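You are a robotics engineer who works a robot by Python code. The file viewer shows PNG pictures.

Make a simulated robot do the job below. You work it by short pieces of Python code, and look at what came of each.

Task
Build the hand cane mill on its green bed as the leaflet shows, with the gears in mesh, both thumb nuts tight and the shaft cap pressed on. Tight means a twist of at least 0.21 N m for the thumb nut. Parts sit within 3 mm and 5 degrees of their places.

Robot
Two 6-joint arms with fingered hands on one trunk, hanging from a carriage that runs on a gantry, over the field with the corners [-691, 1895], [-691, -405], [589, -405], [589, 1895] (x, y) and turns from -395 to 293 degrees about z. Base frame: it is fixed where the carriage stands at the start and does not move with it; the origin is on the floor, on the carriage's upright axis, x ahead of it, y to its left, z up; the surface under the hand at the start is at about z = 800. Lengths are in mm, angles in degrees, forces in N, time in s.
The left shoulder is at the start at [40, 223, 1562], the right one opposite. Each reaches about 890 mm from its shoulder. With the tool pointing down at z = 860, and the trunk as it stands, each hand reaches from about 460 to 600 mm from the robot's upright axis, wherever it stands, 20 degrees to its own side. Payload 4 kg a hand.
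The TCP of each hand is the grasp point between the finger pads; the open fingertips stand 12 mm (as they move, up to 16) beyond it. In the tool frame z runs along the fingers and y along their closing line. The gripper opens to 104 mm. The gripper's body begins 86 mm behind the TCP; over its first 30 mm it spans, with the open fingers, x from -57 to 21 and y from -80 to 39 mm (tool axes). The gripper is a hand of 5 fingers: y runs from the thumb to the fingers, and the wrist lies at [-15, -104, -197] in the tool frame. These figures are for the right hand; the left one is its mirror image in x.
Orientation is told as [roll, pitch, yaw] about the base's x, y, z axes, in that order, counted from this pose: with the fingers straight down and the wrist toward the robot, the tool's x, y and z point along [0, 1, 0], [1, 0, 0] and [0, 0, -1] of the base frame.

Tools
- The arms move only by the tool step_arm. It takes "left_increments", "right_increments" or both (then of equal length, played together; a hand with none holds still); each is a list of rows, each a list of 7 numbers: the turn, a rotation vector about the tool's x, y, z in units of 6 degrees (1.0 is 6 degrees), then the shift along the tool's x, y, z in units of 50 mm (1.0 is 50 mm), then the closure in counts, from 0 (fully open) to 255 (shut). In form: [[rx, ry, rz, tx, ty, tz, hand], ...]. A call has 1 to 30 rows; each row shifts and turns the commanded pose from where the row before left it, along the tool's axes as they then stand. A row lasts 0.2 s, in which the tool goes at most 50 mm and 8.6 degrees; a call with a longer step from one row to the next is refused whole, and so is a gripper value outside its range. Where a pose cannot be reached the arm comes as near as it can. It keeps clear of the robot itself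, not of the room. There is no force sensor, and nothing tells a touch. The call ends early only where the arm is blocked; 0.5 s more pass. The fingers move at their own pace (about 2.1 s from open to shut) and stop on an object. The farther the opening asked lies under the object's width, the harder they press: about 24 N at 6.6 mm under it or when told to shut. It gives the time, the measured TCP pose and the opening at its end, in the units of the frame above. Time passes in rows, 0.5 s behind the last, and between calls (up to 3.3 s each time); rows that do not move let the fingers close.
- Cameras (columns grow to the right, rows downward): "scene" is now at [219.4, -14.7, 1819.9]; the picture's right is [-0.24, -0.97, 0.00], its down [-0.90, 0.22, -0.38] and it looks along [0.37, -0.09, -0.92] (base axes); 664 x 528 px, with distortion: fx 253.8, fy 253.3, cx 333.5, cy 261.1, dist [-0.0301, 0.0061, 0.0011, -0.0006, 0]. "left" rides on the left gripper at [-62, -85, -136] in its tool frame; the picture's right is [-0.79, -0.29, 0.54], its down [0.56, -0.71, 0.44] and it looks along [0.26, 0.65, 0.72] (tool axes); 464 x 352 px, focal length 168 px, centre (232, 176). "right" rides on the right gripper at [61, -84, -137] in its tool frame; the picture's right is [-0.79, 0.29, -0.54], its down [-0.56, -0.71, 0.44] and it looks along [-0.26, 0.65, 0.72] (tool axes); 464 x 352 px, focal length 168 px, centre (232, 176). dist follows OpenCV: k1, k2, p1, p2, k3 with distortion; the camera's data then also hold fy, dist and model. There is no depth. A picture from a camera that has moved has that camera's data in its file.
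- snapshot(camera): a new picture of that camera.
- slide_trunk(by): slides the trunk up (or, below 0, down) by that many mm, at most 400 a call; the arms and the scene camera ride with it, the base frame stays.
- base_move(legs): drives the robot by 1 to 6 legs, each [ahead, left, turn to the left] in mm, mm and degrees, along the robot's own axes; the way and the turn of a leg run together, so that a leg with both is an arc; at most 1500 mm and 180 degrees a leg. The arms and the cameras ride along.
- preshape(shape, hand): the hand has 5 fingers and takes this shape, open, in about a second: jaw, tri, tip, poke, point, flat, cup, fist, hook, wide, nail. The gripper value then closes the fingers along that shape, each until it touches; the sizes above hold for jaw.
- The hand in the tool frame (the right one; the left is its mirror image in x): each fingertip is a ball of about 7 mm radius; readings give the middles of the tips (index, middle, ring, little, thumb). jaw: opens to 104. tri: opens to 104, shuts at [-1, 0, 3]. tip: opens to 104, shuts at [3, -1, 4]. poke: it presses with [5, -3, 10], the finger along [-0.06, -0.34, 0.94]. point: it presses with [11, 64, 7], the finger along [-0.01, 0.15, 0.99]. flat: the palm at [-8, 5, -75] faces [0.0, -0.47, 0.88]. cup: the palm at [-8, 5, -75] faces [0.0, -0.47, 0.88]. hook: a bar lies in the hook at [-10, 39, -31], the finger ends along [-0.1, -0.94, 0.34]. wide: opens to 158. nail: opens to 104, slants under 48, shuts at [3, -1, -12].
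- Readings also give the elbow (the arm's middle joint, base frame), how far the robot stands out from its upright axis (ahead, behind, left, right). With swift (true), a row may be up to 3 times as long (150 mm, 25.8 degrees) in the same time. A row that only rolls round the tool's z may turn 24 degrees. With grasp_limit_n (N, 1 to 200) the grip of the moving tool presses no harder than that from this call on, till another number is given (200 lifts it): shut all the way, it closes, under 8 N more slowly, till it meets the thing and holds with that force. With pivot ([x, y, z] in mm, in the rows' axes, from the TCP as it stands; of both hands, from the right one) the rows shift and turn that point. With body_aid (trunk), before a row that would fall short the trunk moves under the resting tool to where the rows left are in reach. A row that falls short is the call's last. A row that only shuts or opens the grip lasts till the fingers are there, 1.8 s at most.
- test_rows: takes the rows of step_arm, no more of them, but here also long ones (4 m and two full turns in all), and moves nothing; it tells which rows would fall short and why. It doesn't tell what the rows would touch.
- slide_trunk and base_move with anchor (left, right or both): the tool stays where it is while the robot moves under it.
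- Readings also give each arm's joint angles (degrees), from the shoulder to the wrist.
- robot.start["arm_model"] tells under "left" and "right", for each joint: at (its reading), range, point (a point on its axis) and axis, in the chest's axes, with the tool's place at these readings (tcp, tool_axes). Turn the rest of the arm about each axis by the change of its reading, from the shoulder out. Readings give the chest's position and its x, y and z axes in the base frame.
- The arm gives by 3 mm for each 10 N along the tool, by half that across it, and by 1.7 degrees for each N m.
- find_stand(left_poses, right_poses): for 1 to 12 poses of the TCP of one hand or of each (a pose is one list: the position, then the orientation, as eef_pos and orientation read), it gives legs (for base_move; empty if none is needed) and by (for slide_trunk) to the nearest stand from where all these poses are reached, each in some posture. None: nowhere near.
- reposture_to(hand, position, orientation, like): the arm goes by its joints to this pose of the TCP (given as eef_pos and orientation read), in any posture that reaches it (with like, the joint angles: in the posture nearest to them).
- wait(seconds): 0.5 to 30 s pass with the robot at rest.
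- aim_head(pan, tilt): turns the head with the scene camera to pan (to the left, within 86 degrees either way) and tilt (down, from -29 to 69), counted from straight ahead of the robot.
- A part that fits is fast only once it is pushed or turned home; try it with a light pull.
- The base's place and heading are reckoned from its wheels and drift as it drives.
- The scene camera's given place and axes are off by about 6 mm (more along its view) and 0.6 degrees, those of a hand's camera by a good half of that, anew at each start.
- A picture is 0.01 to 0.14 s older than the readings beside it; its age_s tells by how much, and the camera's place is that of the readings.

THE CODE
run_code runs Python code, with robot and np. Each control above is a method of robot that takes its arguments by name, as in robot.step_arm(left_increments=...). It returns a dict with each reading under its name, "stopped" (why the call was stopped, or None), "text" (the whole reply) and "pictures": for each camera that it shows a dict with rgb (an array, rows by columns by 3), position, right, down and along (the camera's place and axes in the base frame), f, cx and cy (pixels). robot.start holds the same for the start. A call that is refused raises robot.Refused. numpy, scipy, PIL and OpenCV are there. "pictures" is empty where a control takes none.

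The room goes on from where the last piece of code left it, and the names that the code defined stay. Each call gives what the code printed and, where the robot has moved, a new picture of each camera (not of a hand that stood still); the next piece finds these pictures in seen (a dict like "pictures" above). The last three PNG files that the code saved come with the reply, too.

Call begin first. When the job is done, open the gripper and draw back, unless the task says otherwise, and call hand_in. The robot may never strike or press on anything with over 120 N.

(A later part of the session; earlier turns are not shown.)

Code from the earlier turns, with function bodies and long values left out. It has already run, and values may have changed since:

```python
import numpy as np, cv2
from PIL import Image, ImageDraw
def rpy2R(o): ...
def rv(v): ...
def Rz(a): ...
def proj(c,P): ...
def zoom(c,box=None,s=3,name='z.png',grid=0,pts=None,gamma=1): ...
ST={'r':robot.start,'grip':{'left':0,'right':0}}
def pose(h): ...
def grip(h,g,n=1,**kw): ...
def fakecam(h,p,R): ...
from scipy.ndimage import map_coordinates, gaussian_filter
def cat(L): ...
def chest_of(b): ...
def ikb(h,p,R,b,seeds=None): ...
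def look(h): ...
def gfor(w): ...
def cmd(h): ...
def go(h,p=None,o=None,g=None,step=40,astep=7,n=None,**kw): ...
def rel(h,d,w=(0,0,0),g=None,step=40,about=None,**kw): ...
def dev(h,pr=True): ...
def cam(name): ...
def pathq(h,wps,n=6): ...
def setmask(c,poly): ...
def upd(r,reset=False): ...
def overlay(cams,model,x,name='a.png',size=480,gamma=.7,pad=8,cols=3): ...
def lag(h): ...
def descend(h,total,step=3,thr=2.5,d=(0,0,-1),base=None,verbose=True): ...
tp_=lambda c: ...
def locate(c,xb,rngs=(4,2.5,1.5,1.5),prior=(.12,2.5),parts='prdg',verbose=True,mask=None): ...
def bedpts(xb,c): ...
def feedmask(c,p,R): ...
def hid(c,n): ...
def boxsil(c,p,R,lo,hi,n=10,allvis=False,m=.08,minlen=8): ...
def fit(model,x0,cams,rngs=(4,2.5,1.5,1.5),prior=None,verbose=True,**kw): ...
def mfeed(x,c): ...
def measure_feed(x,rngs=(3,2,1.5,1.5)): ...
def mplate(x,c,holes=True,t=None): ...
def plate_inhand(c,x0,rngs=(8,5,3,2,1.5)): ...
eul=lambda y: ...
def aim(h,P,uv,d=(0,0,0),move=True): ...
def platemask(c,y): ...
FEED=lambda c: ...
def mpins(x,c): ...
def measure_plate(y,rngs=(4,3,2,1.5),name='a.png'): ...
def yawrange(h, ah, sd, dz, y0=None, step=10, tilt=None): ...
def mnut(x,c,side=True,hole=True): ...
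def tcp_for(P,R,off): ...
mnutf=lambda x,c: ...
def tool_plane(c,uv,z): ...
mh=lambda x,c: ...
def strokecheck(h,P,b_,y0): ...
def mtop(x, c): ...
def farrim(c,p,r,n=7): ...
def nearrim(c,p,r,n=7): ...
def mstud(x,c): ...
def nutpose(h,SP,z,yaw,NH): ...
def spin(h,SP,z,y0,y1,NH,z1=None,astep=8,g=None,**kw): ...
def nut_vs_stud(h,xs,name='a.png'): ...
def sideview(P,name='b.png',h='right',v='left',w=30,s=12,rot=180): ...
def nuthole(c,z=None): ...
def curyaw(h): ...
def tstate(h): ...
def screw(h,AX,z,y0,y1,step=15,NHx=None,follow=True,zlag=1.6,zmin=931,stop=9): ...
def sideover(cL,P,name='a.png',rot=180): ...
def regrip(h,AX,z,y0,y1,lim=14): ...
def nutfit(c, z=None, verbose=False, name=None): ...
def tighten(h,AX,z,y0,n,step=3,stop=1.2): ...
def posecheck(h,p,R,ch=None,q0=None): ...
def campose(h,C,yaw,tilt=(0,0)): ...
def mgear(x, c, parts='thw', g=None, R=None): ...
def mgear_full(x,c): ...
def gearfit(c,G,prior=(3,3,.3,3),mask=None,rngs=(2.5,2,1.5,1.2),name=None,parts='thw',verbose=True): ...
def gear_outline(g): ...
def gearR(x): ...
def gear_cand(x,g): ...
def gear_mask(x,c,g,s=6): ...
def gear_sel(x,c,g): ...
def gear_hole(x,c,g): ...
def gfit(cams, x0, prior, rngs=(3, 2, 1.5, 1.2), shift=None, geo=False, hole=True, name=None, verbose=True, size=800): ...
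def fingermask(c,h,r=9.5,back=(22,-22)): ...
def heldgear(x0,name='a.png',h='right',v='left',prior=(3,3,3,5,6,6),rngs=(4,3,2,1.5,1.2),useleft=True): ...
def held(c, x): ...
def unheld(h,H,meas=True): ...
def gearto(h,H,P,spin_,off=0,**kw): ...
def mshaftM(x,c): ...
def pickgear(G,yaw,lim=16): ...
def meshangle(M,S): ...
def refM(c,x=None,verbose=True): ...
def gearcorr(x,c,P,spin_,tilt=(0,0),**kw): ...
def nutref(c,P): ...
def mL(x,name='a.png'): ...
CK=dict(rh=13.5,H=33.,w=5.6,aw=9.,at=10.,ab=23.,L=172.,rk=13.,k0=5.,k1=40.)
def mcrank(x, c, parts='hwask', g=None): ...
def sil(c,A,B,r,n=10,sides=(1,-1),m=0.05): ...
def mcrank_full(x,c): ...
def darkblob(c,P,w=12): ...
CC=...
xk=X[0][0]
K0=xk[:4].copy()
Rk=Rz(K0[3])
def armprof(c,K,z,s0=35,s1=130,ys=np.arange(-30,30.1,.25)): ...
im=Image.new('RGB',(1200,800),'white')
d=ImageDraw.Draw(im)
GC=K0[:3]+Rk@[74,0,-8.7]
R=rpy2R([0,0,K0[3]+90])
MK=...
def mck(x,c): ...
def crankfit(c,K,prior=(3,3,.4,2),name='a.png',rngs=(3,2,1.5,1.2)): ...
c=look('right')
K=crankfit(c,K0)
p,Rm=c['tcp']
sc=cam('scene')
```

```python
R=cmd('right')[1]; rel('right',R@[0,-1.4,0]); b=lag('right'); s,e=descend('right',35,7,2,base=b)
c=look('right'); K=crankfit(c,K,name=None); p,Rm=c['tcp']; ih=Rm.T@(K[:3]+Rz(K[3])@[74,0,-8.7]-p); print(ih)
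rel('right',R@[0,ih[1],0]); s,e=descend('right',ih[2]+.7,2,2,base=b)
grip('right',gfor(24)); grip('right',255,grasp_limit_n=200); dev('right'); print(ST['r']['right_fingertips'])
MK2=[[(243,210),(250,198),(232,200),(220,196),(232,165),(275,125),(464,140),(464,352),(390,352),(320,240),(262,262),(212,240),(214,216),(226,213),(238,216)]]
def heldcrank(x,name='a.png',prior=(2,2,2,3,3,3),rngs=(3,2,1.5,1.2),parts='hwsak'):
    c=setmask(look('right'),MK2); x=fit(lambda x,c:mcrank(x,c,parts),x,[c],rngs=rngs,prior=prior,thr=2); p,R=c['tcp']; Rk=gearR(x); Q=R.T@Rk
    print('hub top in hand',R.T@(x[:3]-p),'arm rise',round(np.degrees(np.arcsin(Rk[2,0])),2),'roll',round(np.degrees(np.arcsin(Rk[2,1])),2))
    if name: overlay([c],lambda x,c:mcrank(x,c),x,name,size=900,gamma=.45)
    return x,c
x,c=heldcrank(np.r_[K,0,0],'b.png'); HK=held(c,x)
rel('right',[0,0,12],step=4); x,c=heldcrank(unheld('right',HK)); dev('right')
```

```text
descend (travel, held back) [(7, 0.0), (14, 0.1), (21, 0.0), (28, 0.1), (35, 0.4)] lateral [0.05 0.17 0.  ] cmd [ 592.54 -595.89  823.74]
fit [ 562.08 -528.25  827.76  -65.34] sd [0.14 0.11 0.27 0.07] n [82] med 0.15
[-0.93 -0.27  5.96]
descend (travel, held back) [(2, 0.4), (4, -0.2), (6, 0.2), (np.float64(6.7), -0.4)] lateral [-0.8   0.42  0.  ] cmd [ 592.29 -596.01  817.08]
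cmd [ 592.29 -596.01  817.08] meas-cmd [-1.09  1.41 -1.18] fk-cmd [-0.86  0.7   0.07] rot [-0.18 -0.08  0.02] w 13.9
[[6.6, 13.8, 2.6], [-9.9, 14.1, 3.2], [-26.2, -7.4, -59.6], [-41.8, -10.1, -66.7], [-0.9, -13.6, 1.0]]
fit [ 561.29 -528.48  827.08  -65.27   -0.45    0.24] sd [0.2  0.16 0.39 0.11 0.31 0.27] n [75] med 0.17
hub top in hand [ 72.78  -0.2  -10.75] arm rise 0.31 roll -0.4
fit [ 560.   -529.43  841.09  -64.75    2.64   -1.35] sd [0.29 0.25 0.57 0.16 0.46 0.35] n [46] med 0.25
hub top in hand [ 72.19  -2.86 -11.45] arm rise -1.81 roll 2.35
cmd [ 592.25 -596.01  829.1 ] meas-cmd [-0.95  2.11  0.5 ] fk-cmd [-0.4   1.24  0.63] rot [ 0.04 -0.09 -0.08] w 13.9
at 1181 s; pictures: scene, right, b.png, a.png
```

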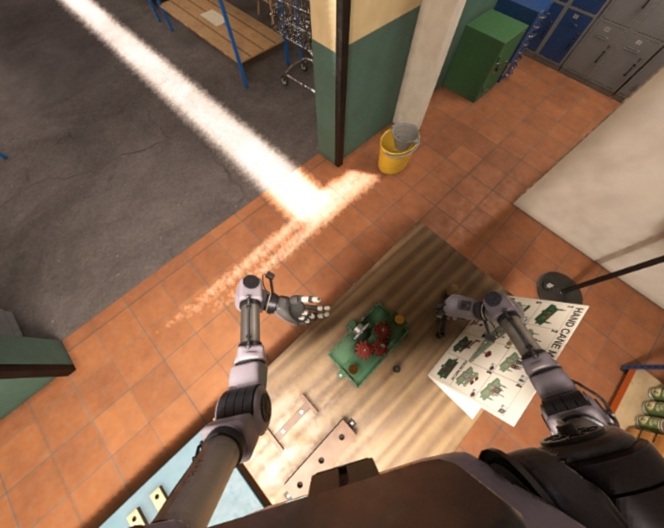

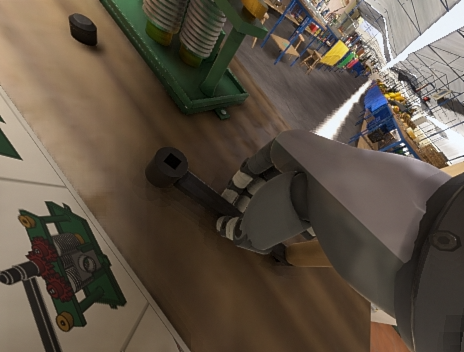

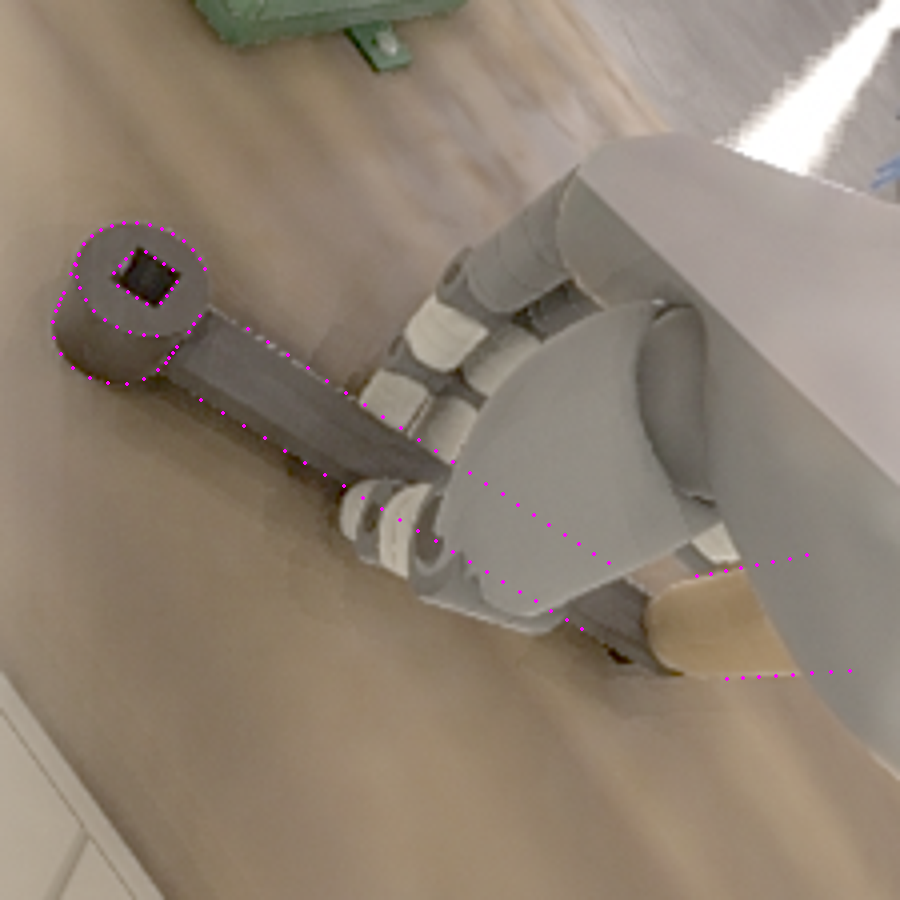

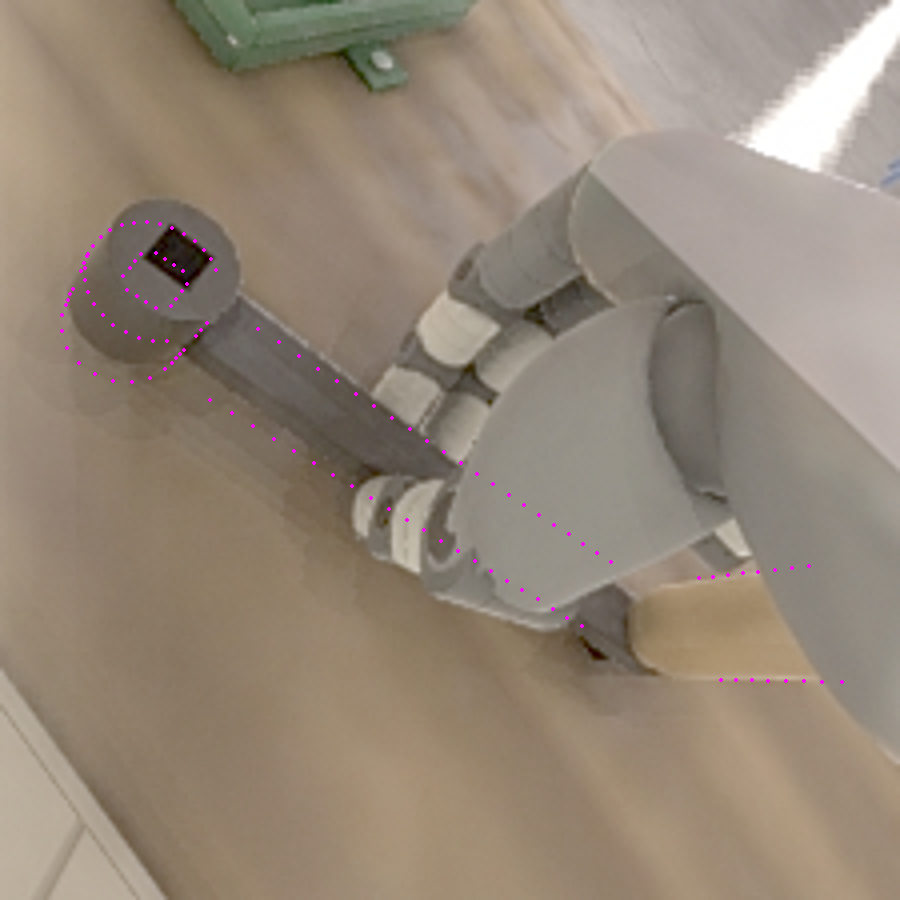

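```python
def crank_guess(HK,pitch=0,roll=0,h='right'):
    p,R=pose(h); Rk=R@HK[1]; P=p+R@HK[0]; piv=p+R@[0,0,3.3]; Q=rv(Rk[:,1]*pitch)@rv(Rk[:,0]*roll); P=piv+Q@(P-piv); Rk=Q@Rk
    w=np.degrees(np.cross([0,0,1],Rk[:,2])); S=rv(w).T@Rk; return np.r_[P,np.degrees(np.arctan2(S[1,0],S[0,0])),w[:2]]
x,c=heldcrank(crank_guess(HK,7)); print('foot z',(x[:3]+gearR(x)@[170,0,-26.5])[2])
```

```text
fit [ 563.53 -529.47  848.15  -65.69    5.76    3.78] sd [0.2  0.15 0.35 0.1  0.28 0.26] n [80] med 0.19
hub top in hand [ 70.88   0.36 -18.57] arm rise -6.8 roll -1.07
foot z 801.7038345182602
at 1181 s; pictures: scene, a.png
```

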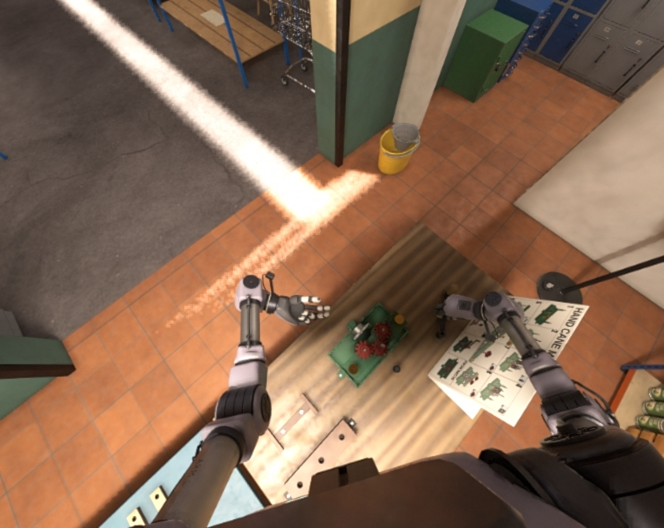

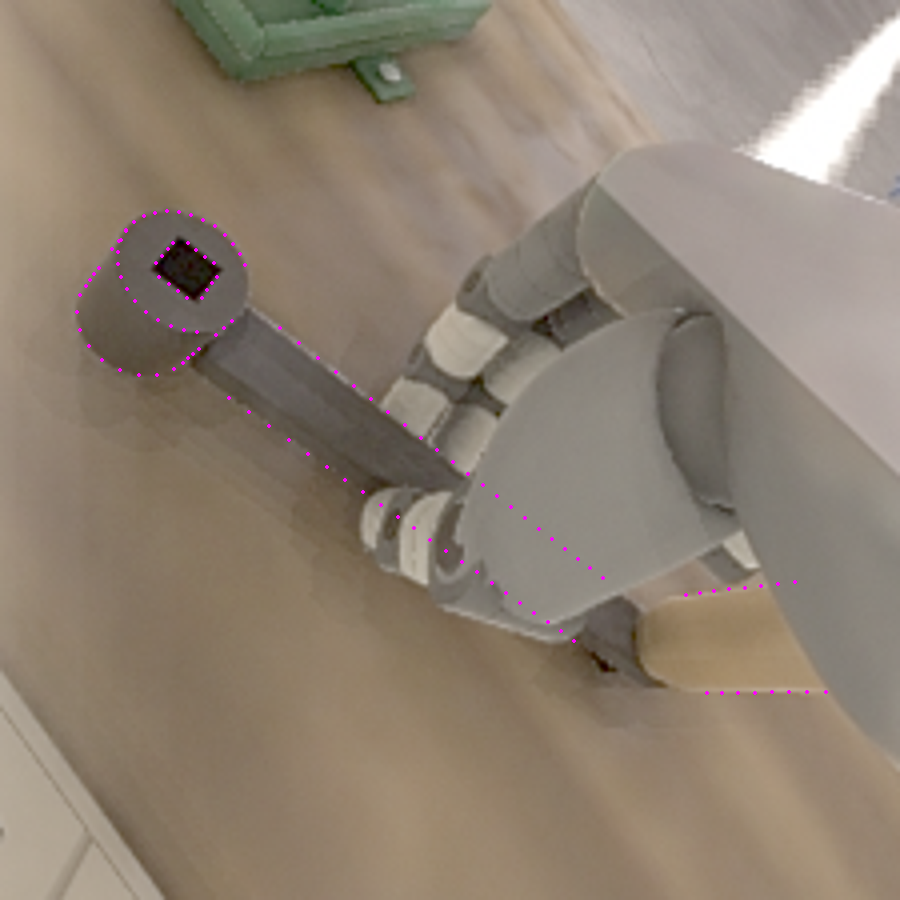

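```python
print(ST['r']['right_fingertips']); HK=held(c,x)
for i in range(2):
    rel('right',[0,0,5],step=2.5); x,c=heldcrank(crank_guess(HK,2)); HK=held(c,x); print('foot z',(x[:3]+gearR(x)@[170,0,-26.5])[2],np.array(ST['r']['right_fingertips'])[[0,1,4]].ravel())
```

```text
[[6.6, 13.8, 2.6], [-9.9, 14.1, 3.2], [-27.2, -5.1, -65.0], [-42.9, -8.7, -70.2], [-0.9, -13.6, 1.0]]
fit [ 566.67 -530.11  855.73  -66.6     8.64    5.08] sd [0.2  0.15 0.34 0.1  0.27 0.24] n [81] med 0.21
hub top in hand [ 70.07   2.12 -21.45] arm rise -9.95 roll -1.23
foot z 800.25873749499 [  6.6  13.8   2.6  -9.9  14.1   3.2  -0.9 -13.6   1. ]
fit [ 565.7  -530.85  863.97  -66.74   10.95    6.46] sd [0.19 0.14 0.32 0.09 0.24 0.24] n [83] med 0.21
hub top in hand [ 68.77   2.11 -24.19] arm rise -12.61 roll -1.6
foot z 801.0144317438849 [  6.6  13.8   2.6  -9.9  14.1   3.2  -0.9 -13.6   1. ]
at 1184 s; pictures: scene, right, a.png
```

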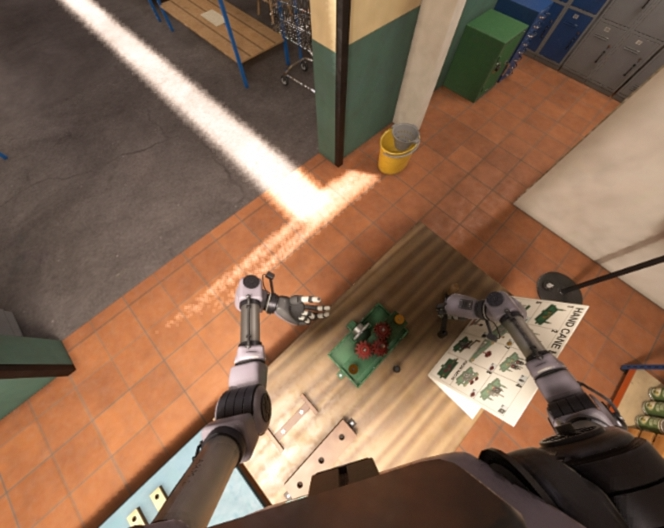

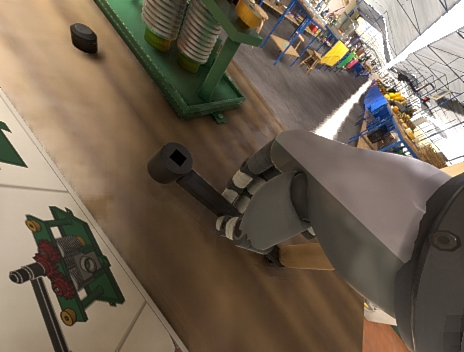

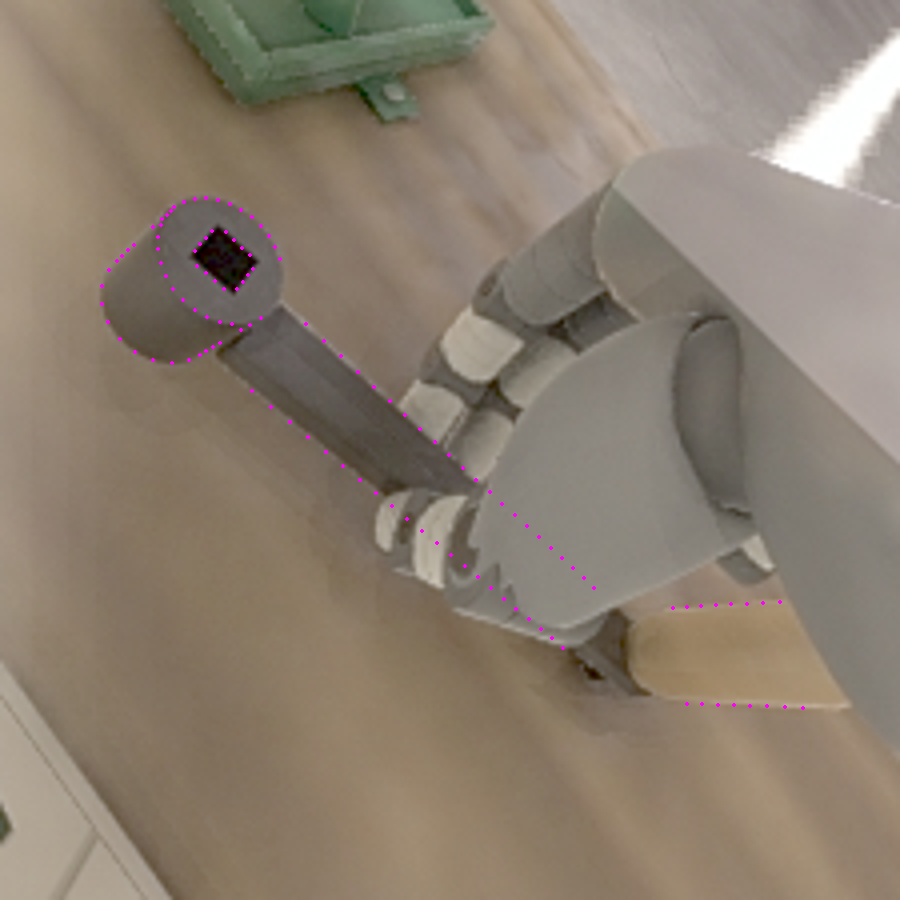

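```python
s,e=descend('right',22,3,3,base=b); x,c=heldcrank(crank_guess(HK,-12.6),'b.png'); grip('right',gfor(36)); c=look('right'); K=crankfit(c,np.r_[x[:2],827.4,x[3]],name=None)
def gripcrank(K,s,dz=.7):
    R=rpy2R([0,0,K[3]+90]); o=lag('right'); go('right',K[:3]+Rz(K[3])@[s,0,-8.7-dz]-o,R,step=8)
    c=look('right'); K=crankfit(c,K,name=None); p,Rm=c['tcp']; ih=Rm.T@(K[:3]+Rz(K[3])@[s,0,-8.7]-p); print('grasp point in hand',ih)
    if np.abs(ih-[0,0,-dz]).max()>1: rel('right',R@(ih-[0,0,-dz])); 
    grip('right',gfor(24)); grip('right',255,grasp_limit_n=200); dev('right'); print(ST['r']['right_fingertips'])
    x,c=heldcrank(np.r_[K,0,0],'b.png'); return x,c
x,c=gripcrank(K,89); HK=held(c,x)
rel('right',[0,0,6],step=3); x,c=heldcrank(crank_guess(HK,1.5)); print('foot z',(x[:3]+gearR(x)@[170,0,-26.5])[2],'hub bottom',x[2]-26.5)
```

```text
descend (travel, held back) [(3, 0.1), (6, 0.4), (9, 0.2), (12, 1.0), (15, 0.6), (18, 1.0), (21, -0.2), (22, 0.3)] lateral [-0.55  0.19  0.  ] cmd [ 592.25 -596.01  817.1 ]
fit [ 564.95 -526.01  828.1   -67.88    0.23    1.1 ] sd [0.21 0.17 0.39 0.11 0.3  0.28] n [77] med 0.19
hub top in hand [ 73.38   3.33 -10.35] arm rise -0.63 roll -0.93
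fit [ 564.48 -527.31  827.61  -67.79] sd [0.15 0.11 0.25 0.07] n [81] med 0.17
fit [ 563.37 -527.22  828.42  -67.61] sd [0.12 0.12 0.23 0.06] n [89] med 0.17
grasp point in hand [0.32 0.81 0.11]
cmd [ 597.51 -610.82  818.51] meas-cmd [-0.41 -0.08  0.19] fk-cmd [-0.46  0.94  0.24] rot [-0.09 -0.04 -0.01] w 10.8
[[6.9, 13.3, 4.4], [-10.0, 13.1, 4.3], [-27.0, -6.6, -60.5], [-42.1, -9.4, -66.7], [-0.7, -12.9, 3.1]]
fit [ 562.98 -528.24  828.31  -67.5     0.16   -0.31] sd [0.17 0.19 0.37 0.11 0.3  0.22] n [87] med 0.19
hub top in hand [88.92 -0.07 -9.33] arm rise -0.03 roll 0.35
fit [ 565.26 -528.34  839.07  -68.1     3.77    2.42] sd [0.18 0.19 0.36 0.11 0.3  0.25] n [87] med 0.26
hub top in hand [ 88.02   0.84 -13.79] arm rise -4.4 roll -0.84
foot z 799.6047442367493 hub bottom 812.5689396794236
at 1197 s; pictures: scene, right, b.png, a.png
```

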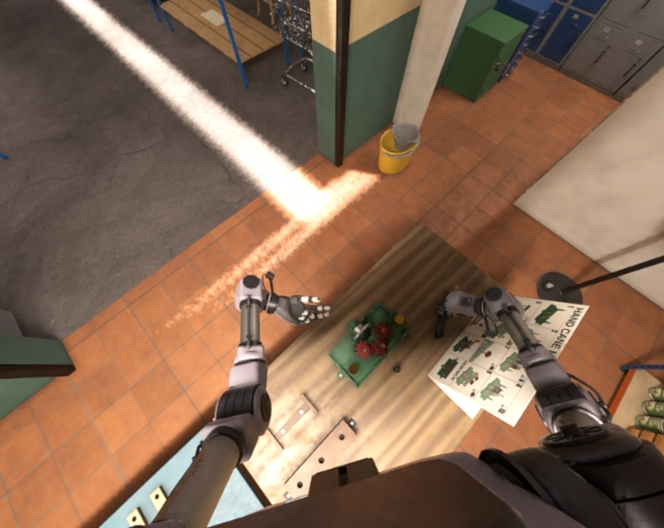

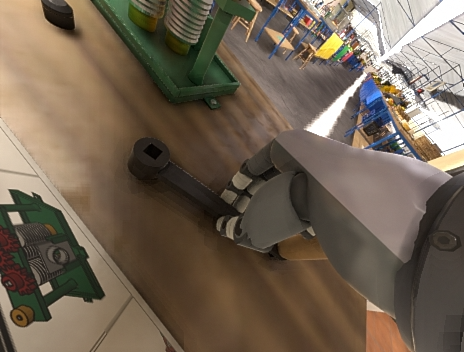

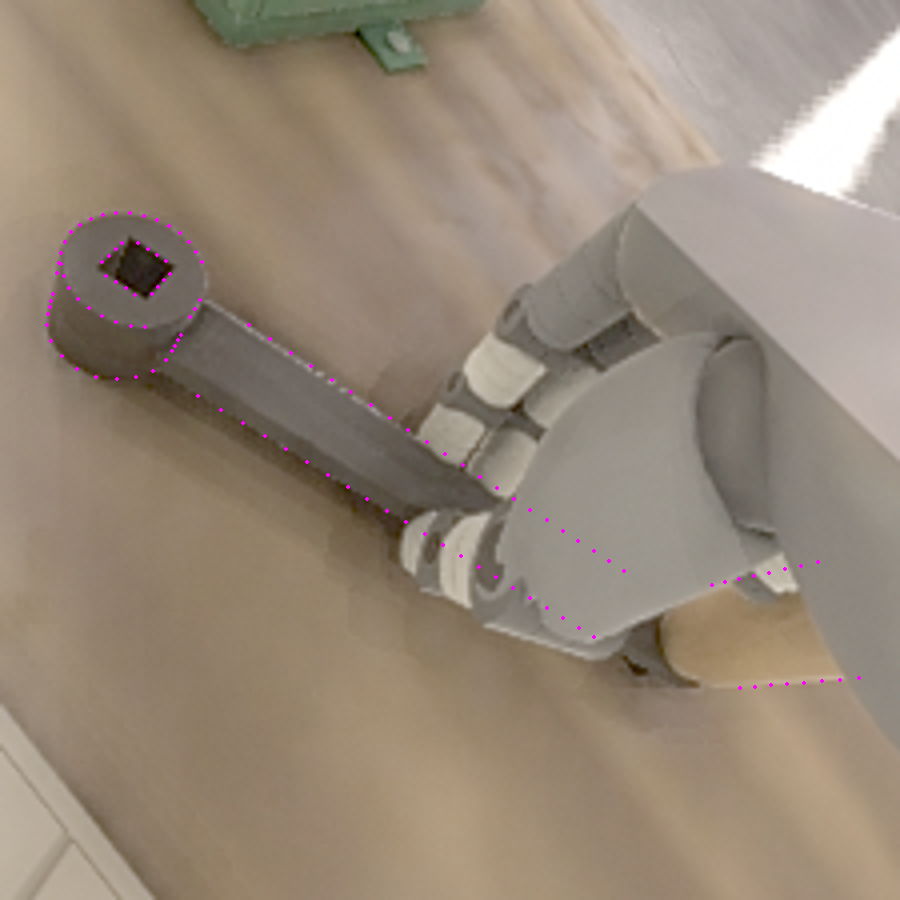

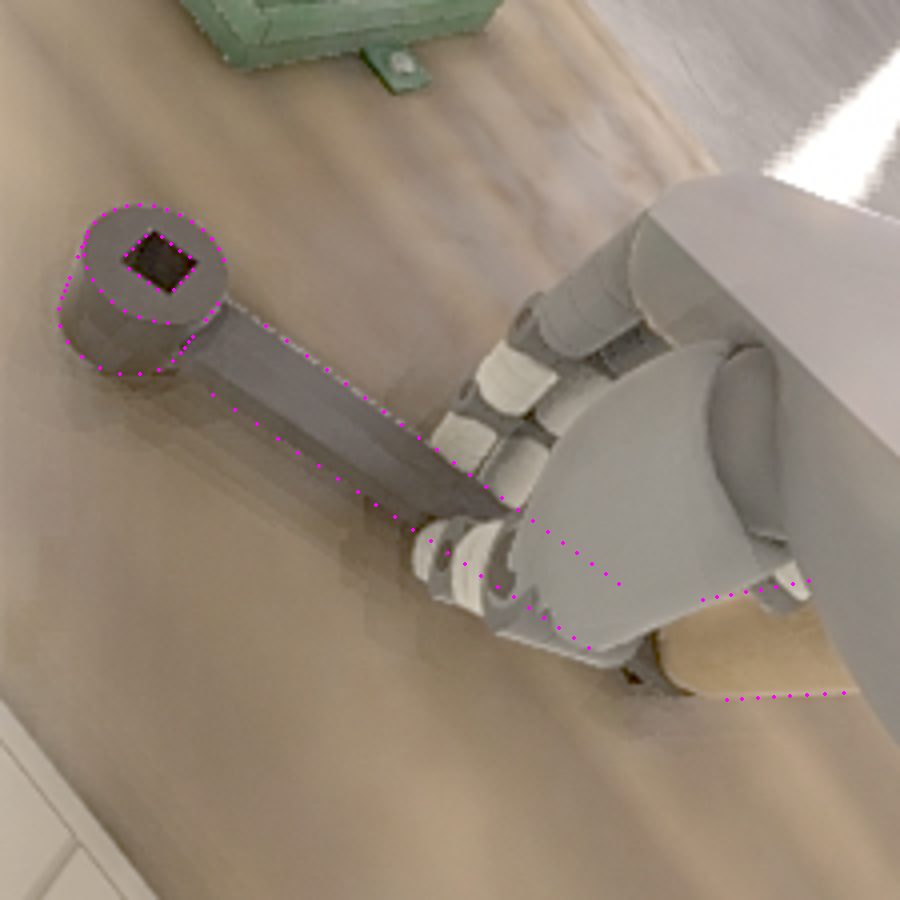

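```python
s,e=descend('right',6.5,3,3,base=lag('right')); grip('right',gfor(36)); c=look('right'); K=crankfit(c,np.r_[564.5,-527.8,827.6,-68],name=None)
rel('right',[0,0,30],step=10); rel('right',[0,0,70],step=25)
GC=K[:3]+Rz(K[3])@[112,0,-8.7]; R2=rpy2R([0,0,K[3]-90]); print(GC,K[3]-90)
wp=[([630,-620,950],[0,0,-10]),([630,-620,950],[0,0,-80]),(GC+[0,0,130],R2),(GC,R2)]; pathq('right',wp,3)
c_=fakecam('right',GC,R2); print(proj(c_,[K[:3],K[:3]-[0,0,26],K[:3]-[0,0,50],K[:3]-[0,0,75]]))
```

```text
descend (travel, held back) [(3, 0.1), (6, 0.4), (6.5, -0.1)] lateral [-0.2   0.48  0.  ] cmd [ 597.5  -610.8   818.01]
fit [ 563.54 -526.46  827.47  -68.2 ] sd [0.12 0.12 0.23 0.06] n [87] med 0.2
[ 605.13 -630.45  818.77] -158.2048163915952
[-29  54  98  84 -39 -56] 0.0 | [-32  53 102  71 -32 -36] 0.0 | [-33  50 105  53 -31 -13] 0.0 | 
[-34  41 107  20 -34  25] 0.0 | [-31  32 107  -1 -46  51] 0.0 | [-25  23 106 -13 -61  68] 0.0 | 
[-18  18 102 -20 -78  86] 0.0 | [-11  16  96 -20 -94 104] 0.0 | [  -4   17   90  -13 -108  124] 0.0 | 
[  -2   15   80  -15 -100  126] 0.0 | [  0  13  69 -16 -92 128] 0.0 | [  4  12  56 -18 -83 130] 0.0 | 
[[312.28 257.87]
 [293.85 259.68]
 [279.53 261.07]
 [266.76 262.32]]
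at 1203 s; pictures: scene, right
```

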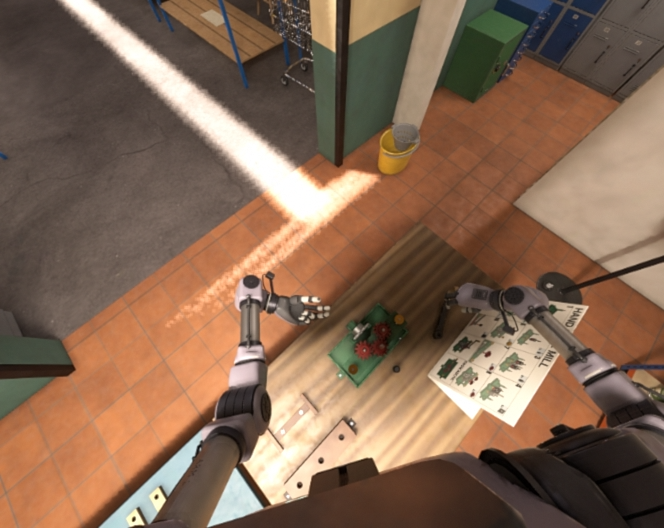

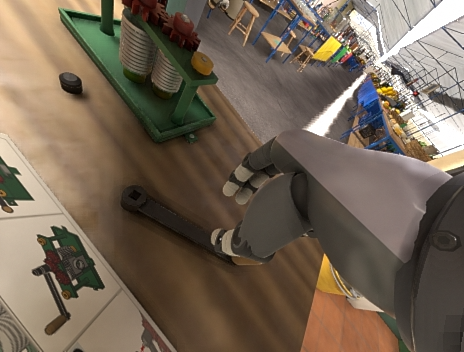

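```python
for p,o in wp[:3]: go('right',p,o)
go('right',GC+[0,0,40],R2,step=15); dev('right')
MK=[[(245,208),(250,198),(232,198),(220,192),(232,165),(275,125),(464,140),(464,352),(388,352),(345,290),(322,252),(314,232),(282,247),(262,264),(205,255),(207,226),(226,226),(238,220)]]
c=look('right'); K=crankfit(c,K); p,Rm=c['tcp']; print('grasp point in hand',Rm.T@(K[:3]+Rz(K[3])@[112,0,-8.7]-p))
```

```text
cmd [ 605.13 -630.45  858.77] meas-cmd [-0.33  1.25  0.23] fk-cmd [-0.18  0.75  1.04] rot [ 0.09  0.04 -0.1 ] w 35.0
fit [ 563.98 -526.31  827.4   -67.93] sd [0.11 0.08 0.14 0.07] n [73] med 0.13
grasp point in hand [ 1.98 -1.24 40.76]
at 1211 s; pictures: scene, right, a.png
```

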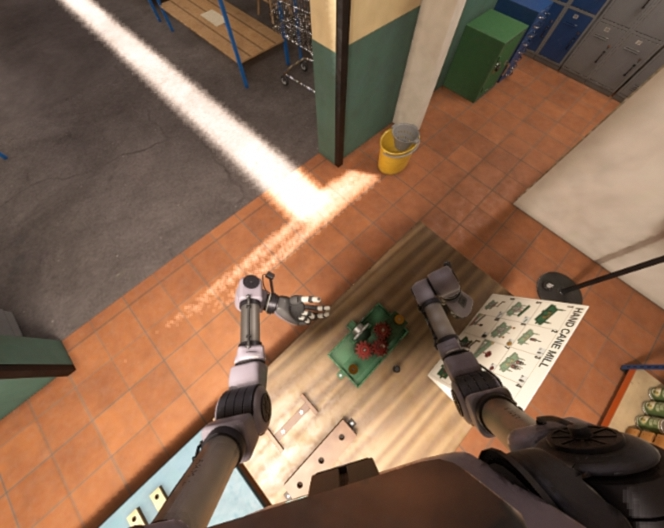

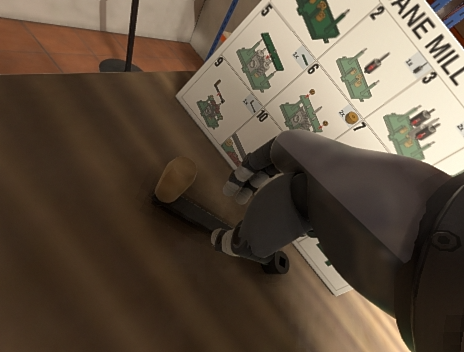

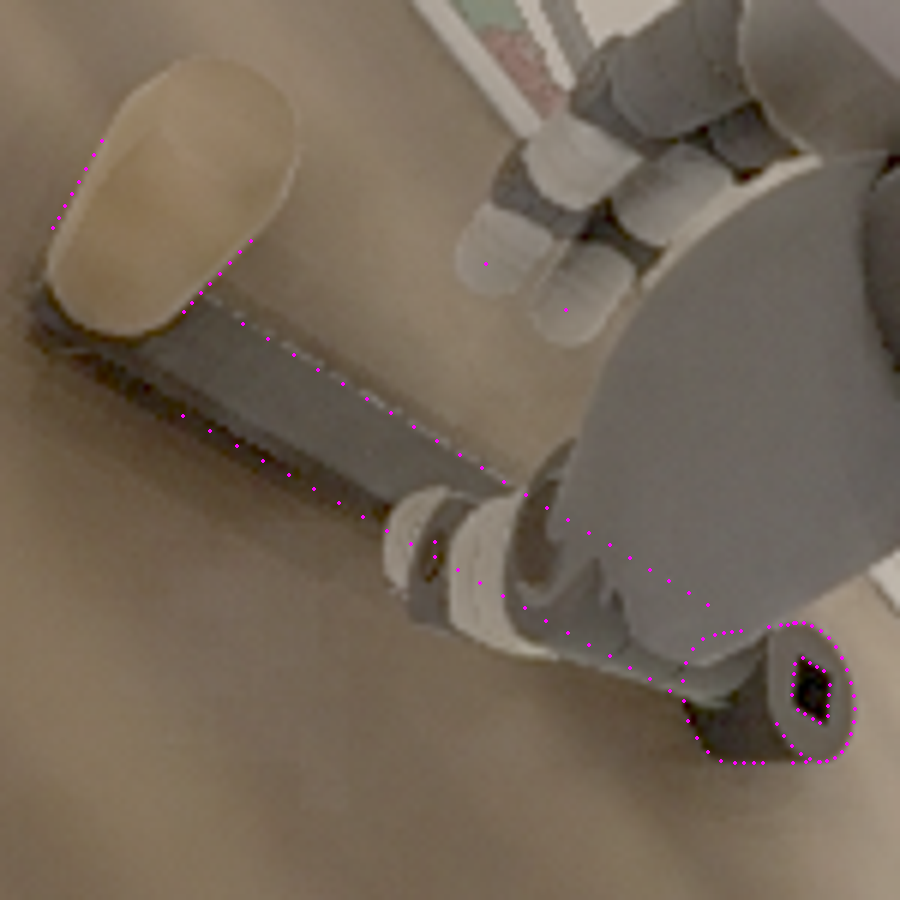

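```python
MK2=[[(243,210),(250,198),(232,200),(220,196),(232,165),(275,125),(464,140),(464,352),(388,352),(345,290),(322,252),(314,232),(282,245),(262,260),(212,240),(214,216),(226,213),(238,216)]]
def gripcrank(K,s,dz=.7):
    R=rpy2R([0,0,K[3]-90]); o=lag('right'); go('right',K[:3]+Rz(K[3])@[s,0,-8.7-dz]-o,R,step=8)
    c=look('right'); K=crankfit(c,K,name=None); p,Rm=c['tcp']; ih=Rm.T@(K[:3]+Rz(K[3])@[s,0,-8.7]-p); print('grasp point in hand',ih)
    if np.abs(ih-[0,0,-dz]).max()>1: rel('right',R@(ih-[0,0,-dz])); 
    grip('right',gfor(24)); grip('right',255,grasp_limit_n=200); dev('right'); print(ST['r']['right_fingertips'])
    x,c=heldcrank(np.r_[K,0,0],'b.png'); return x,c
def ends(x): print('foot z',round((x[:3]+gearR(x)@[170,0,-26.5])[2],1),'hub bottom',round(x[2]-26.5,1))
b=lag('right'); s,e=descend('right',30,10,2,base=b)
x,c=gripcrank(K,110); HK=held(c,x)
rel('right',[0,0,6],step=2); x,c=heldcrank(crank_guess(HK,0),rngs=(5,4,3,2,1.5,1.2)); ends(x)
```

```text
descend (travel, held back) [(10, -0.2), (20, -0.4), (30, 0.3)] lateral [1.39 1.27 0.  ] cmd [ 605.13 -630.45  828.77]
fit [ 563.51 -526.1   828.45  -68.44] sd [0.09 0.06 0.1  0.05] n [88] med 0.15
grasp point in hand [-0.04  0.35 -1.27]
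cmd [ 604.73 -630.8   816.76] meas-cmd [-0.13  3.4   0.84] fk-cmd [0.22 2.54 0.81] rot [ 0.09  0.04 -0.37] w 13.5
[[7.4, 13.0, 4.4], [-9.3, 13.3, 3.1], [-26.6, -7.5, -61.0], [-41.8, -9.7, -66.9], [0.1, -13.5, 2.6]]
fit [ 563.74 -525.6   828.55  -68.62    0.53   -0.23] sd [0.12 0.09 0.13 0.12 0.21 0.38] n [84] med 0.17
hub top in hand [-110.28   -0.15  -10.23] arm rise -0.41 roll 0.41
fit [ 564.75 -525.42  833.75  -69.24    2.2    -0.6 ] sd [0.1  0.08 0.12 0.15 0.23 0.37] n [82] med 0.19
hub top in hand [-110.57   -0.88  -11.05] arm rise -1.85 roll 1.34
foot z 801.8 hub bottom 807.2
at 1219 s; pictures: scene, right, b.png, a.png
```

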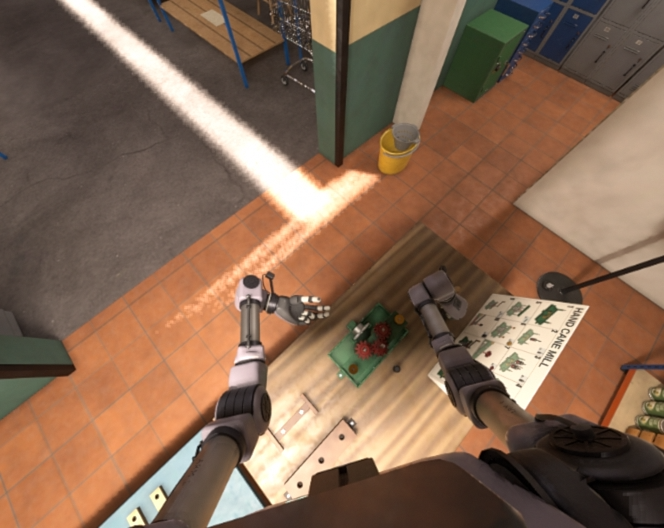

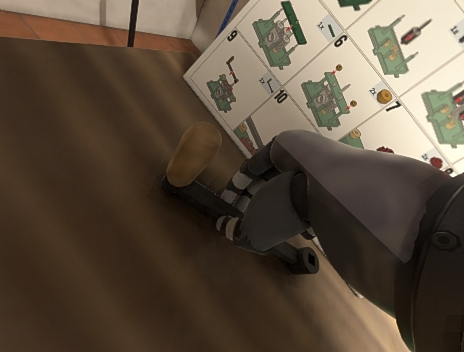

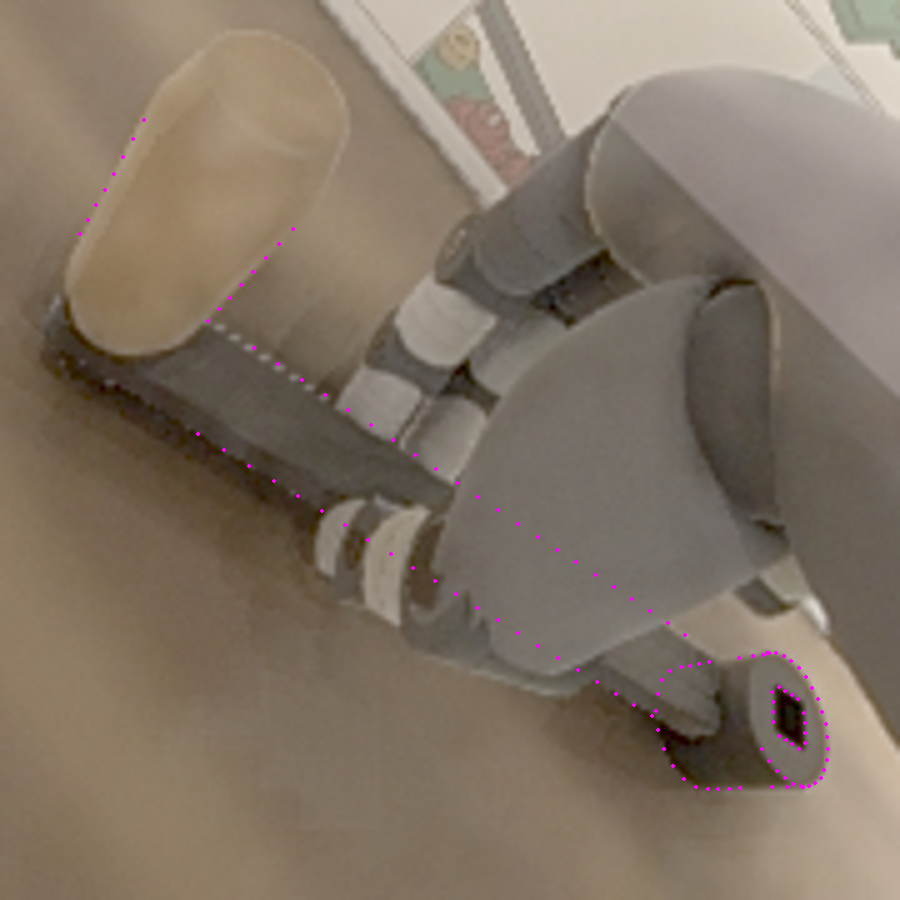

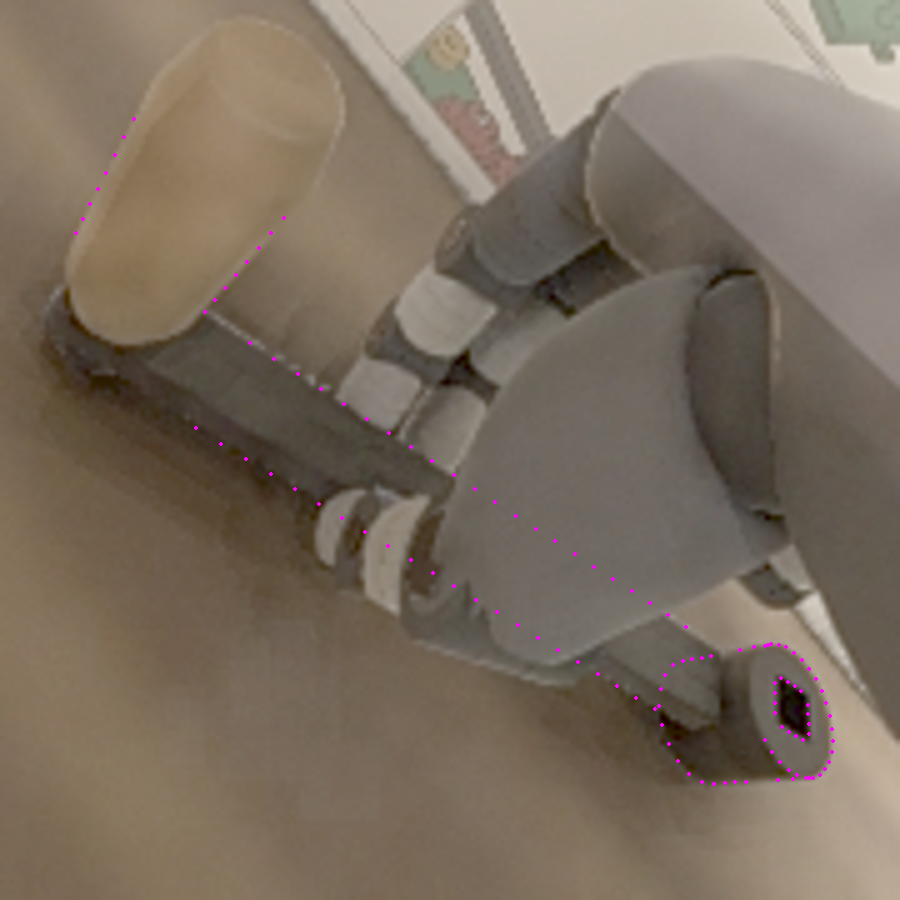

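```python
HK=held(c,x); cA=c
rel('right',[0,0,8],step=2); x,c=heldcrank(crank_guess(HK,0),rngs=(5,4,3,2,1.5,1.2)); ends(x); dev('right'); HK=held(c,x)
upd(robot.wait(seconds=4)); x,c=heldcrank(crank_guess(HK,0),rngs=(4,3,2,1.5,1.2)); ends(x)
```

```text
fit [ 564.34 -525.51  842.88  -69.23    2.23   -0.27] sd [0.1  0.08 0.11 0.13 0.19 0.39] n [86] med 0.22
hub top in hand [-110.31   -0.77  -10.83] arm rise -1.99 roll 1.04
foot z 810.5 hub bottom 816.4
cmd [ 604.73 -630.8   830.76] meas-cmd [-1.03  2.4   1.24] fk-cmd [-0.25  1.52  0.93] rot [ 0.13 -0.06 -0.37] w 13.1
fit [ 567.08 -524.95  843.55  -70.44    2.4    -0.02] sd [0.09 0.08 0.11 0.13 0.19 0.37] n [82] med 0.18
hub top in hand [-109.81   -3.41  -11.55] arm rise -2.25 roll 0.82
foot z 810.4 hub bottom 817.0
at 1225 s; pictures: scene, right, a.png
```

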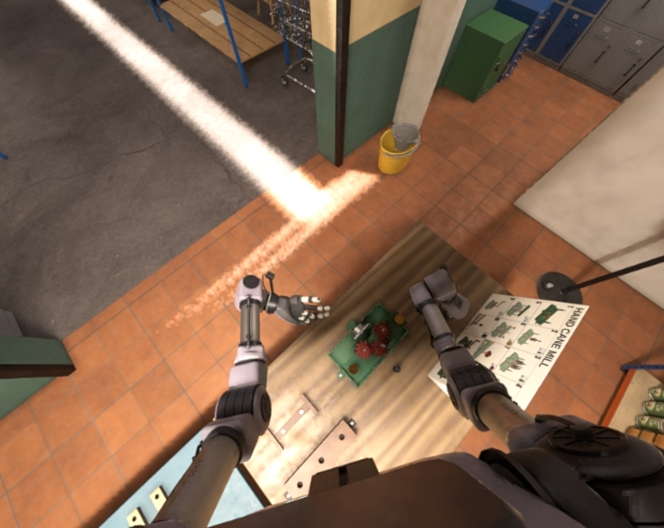

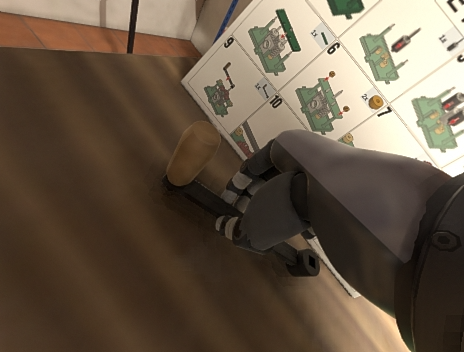

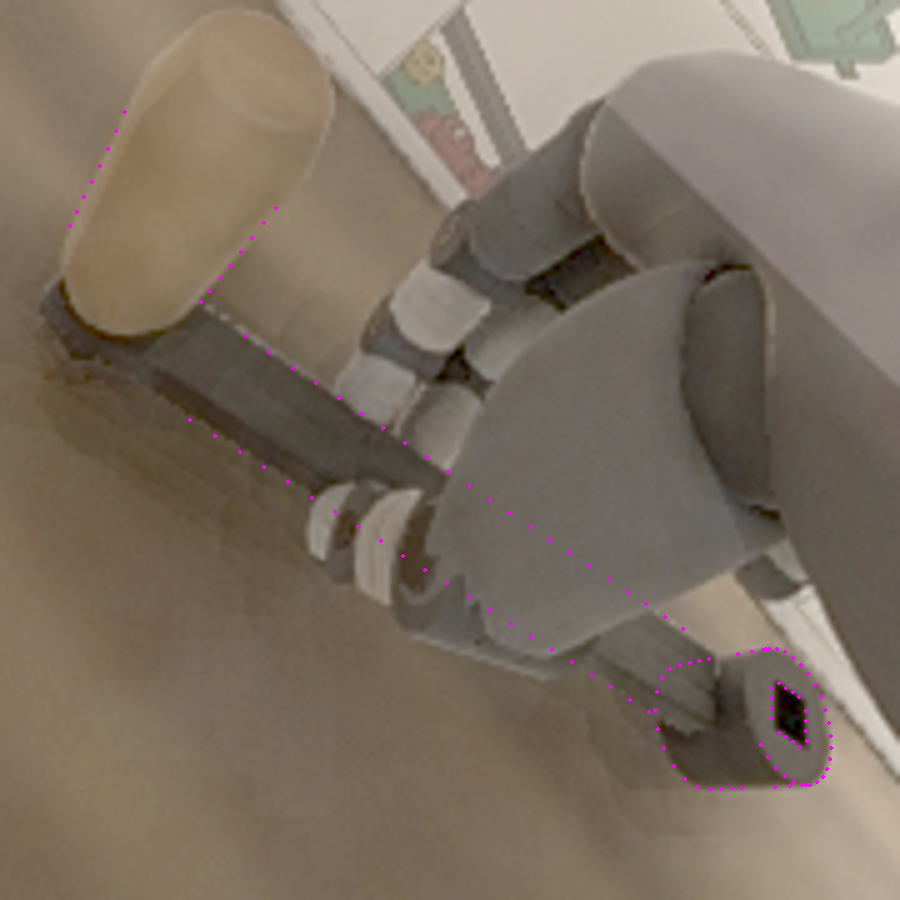

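```python
for i in range(3):
    HK=held(c,x); upd(robot.wait(seconds=4)); x,c=heldcrank(crank_guess(HK,0),rngs=(4,3,2,1.5,1.2)); print(np.array(ST['r']['right_fingertips'])[[0,1,4]].ravel(),ST['r']['right_width'])
```

```text
fit [ 563.94 -525.53  842.89  -68.82    2.18    0.38] sd [0.1  0.08 0.11 0.12 0.19 0.36] n [81] med 0.11
hub top in hand [-110.43   -0.28  -10.84] arm rise -2.17 roll 0.43
[  7.4  13.    4.4  -9.7  12.9   3.9   0.1 -14.5   2.1] 12.4
fit [ 565.09 -524.57  845.18  -69.19    2.72   -1.29] sd [0.15 0.12 0.17 0.16 0.22 0.63] n [51] med 0.22
hub top in hand [-110.9    -1.71  -13.18] arm rise -2.09 roll 2.17
[  7.4  13.    4.4  -9.7  12.9   3.9   0.1 -14.5   2.1] 12.0
fit [ 562.85 -524.99  843.97  -68.1     2.29   -0.86] sd [0.15 0.12 0.17 0.15 0.2  0.64] n [58] med 0.29
hub top in hand [-111.34    0.52  -11.97] arm rise -1.8 roll 1.66
[  7.4  13.    4.4  -9.7  12.9   3.9  -0.8 -14.2   1.7] 11.9
at 1238 s; pictures: scene, a.png
```

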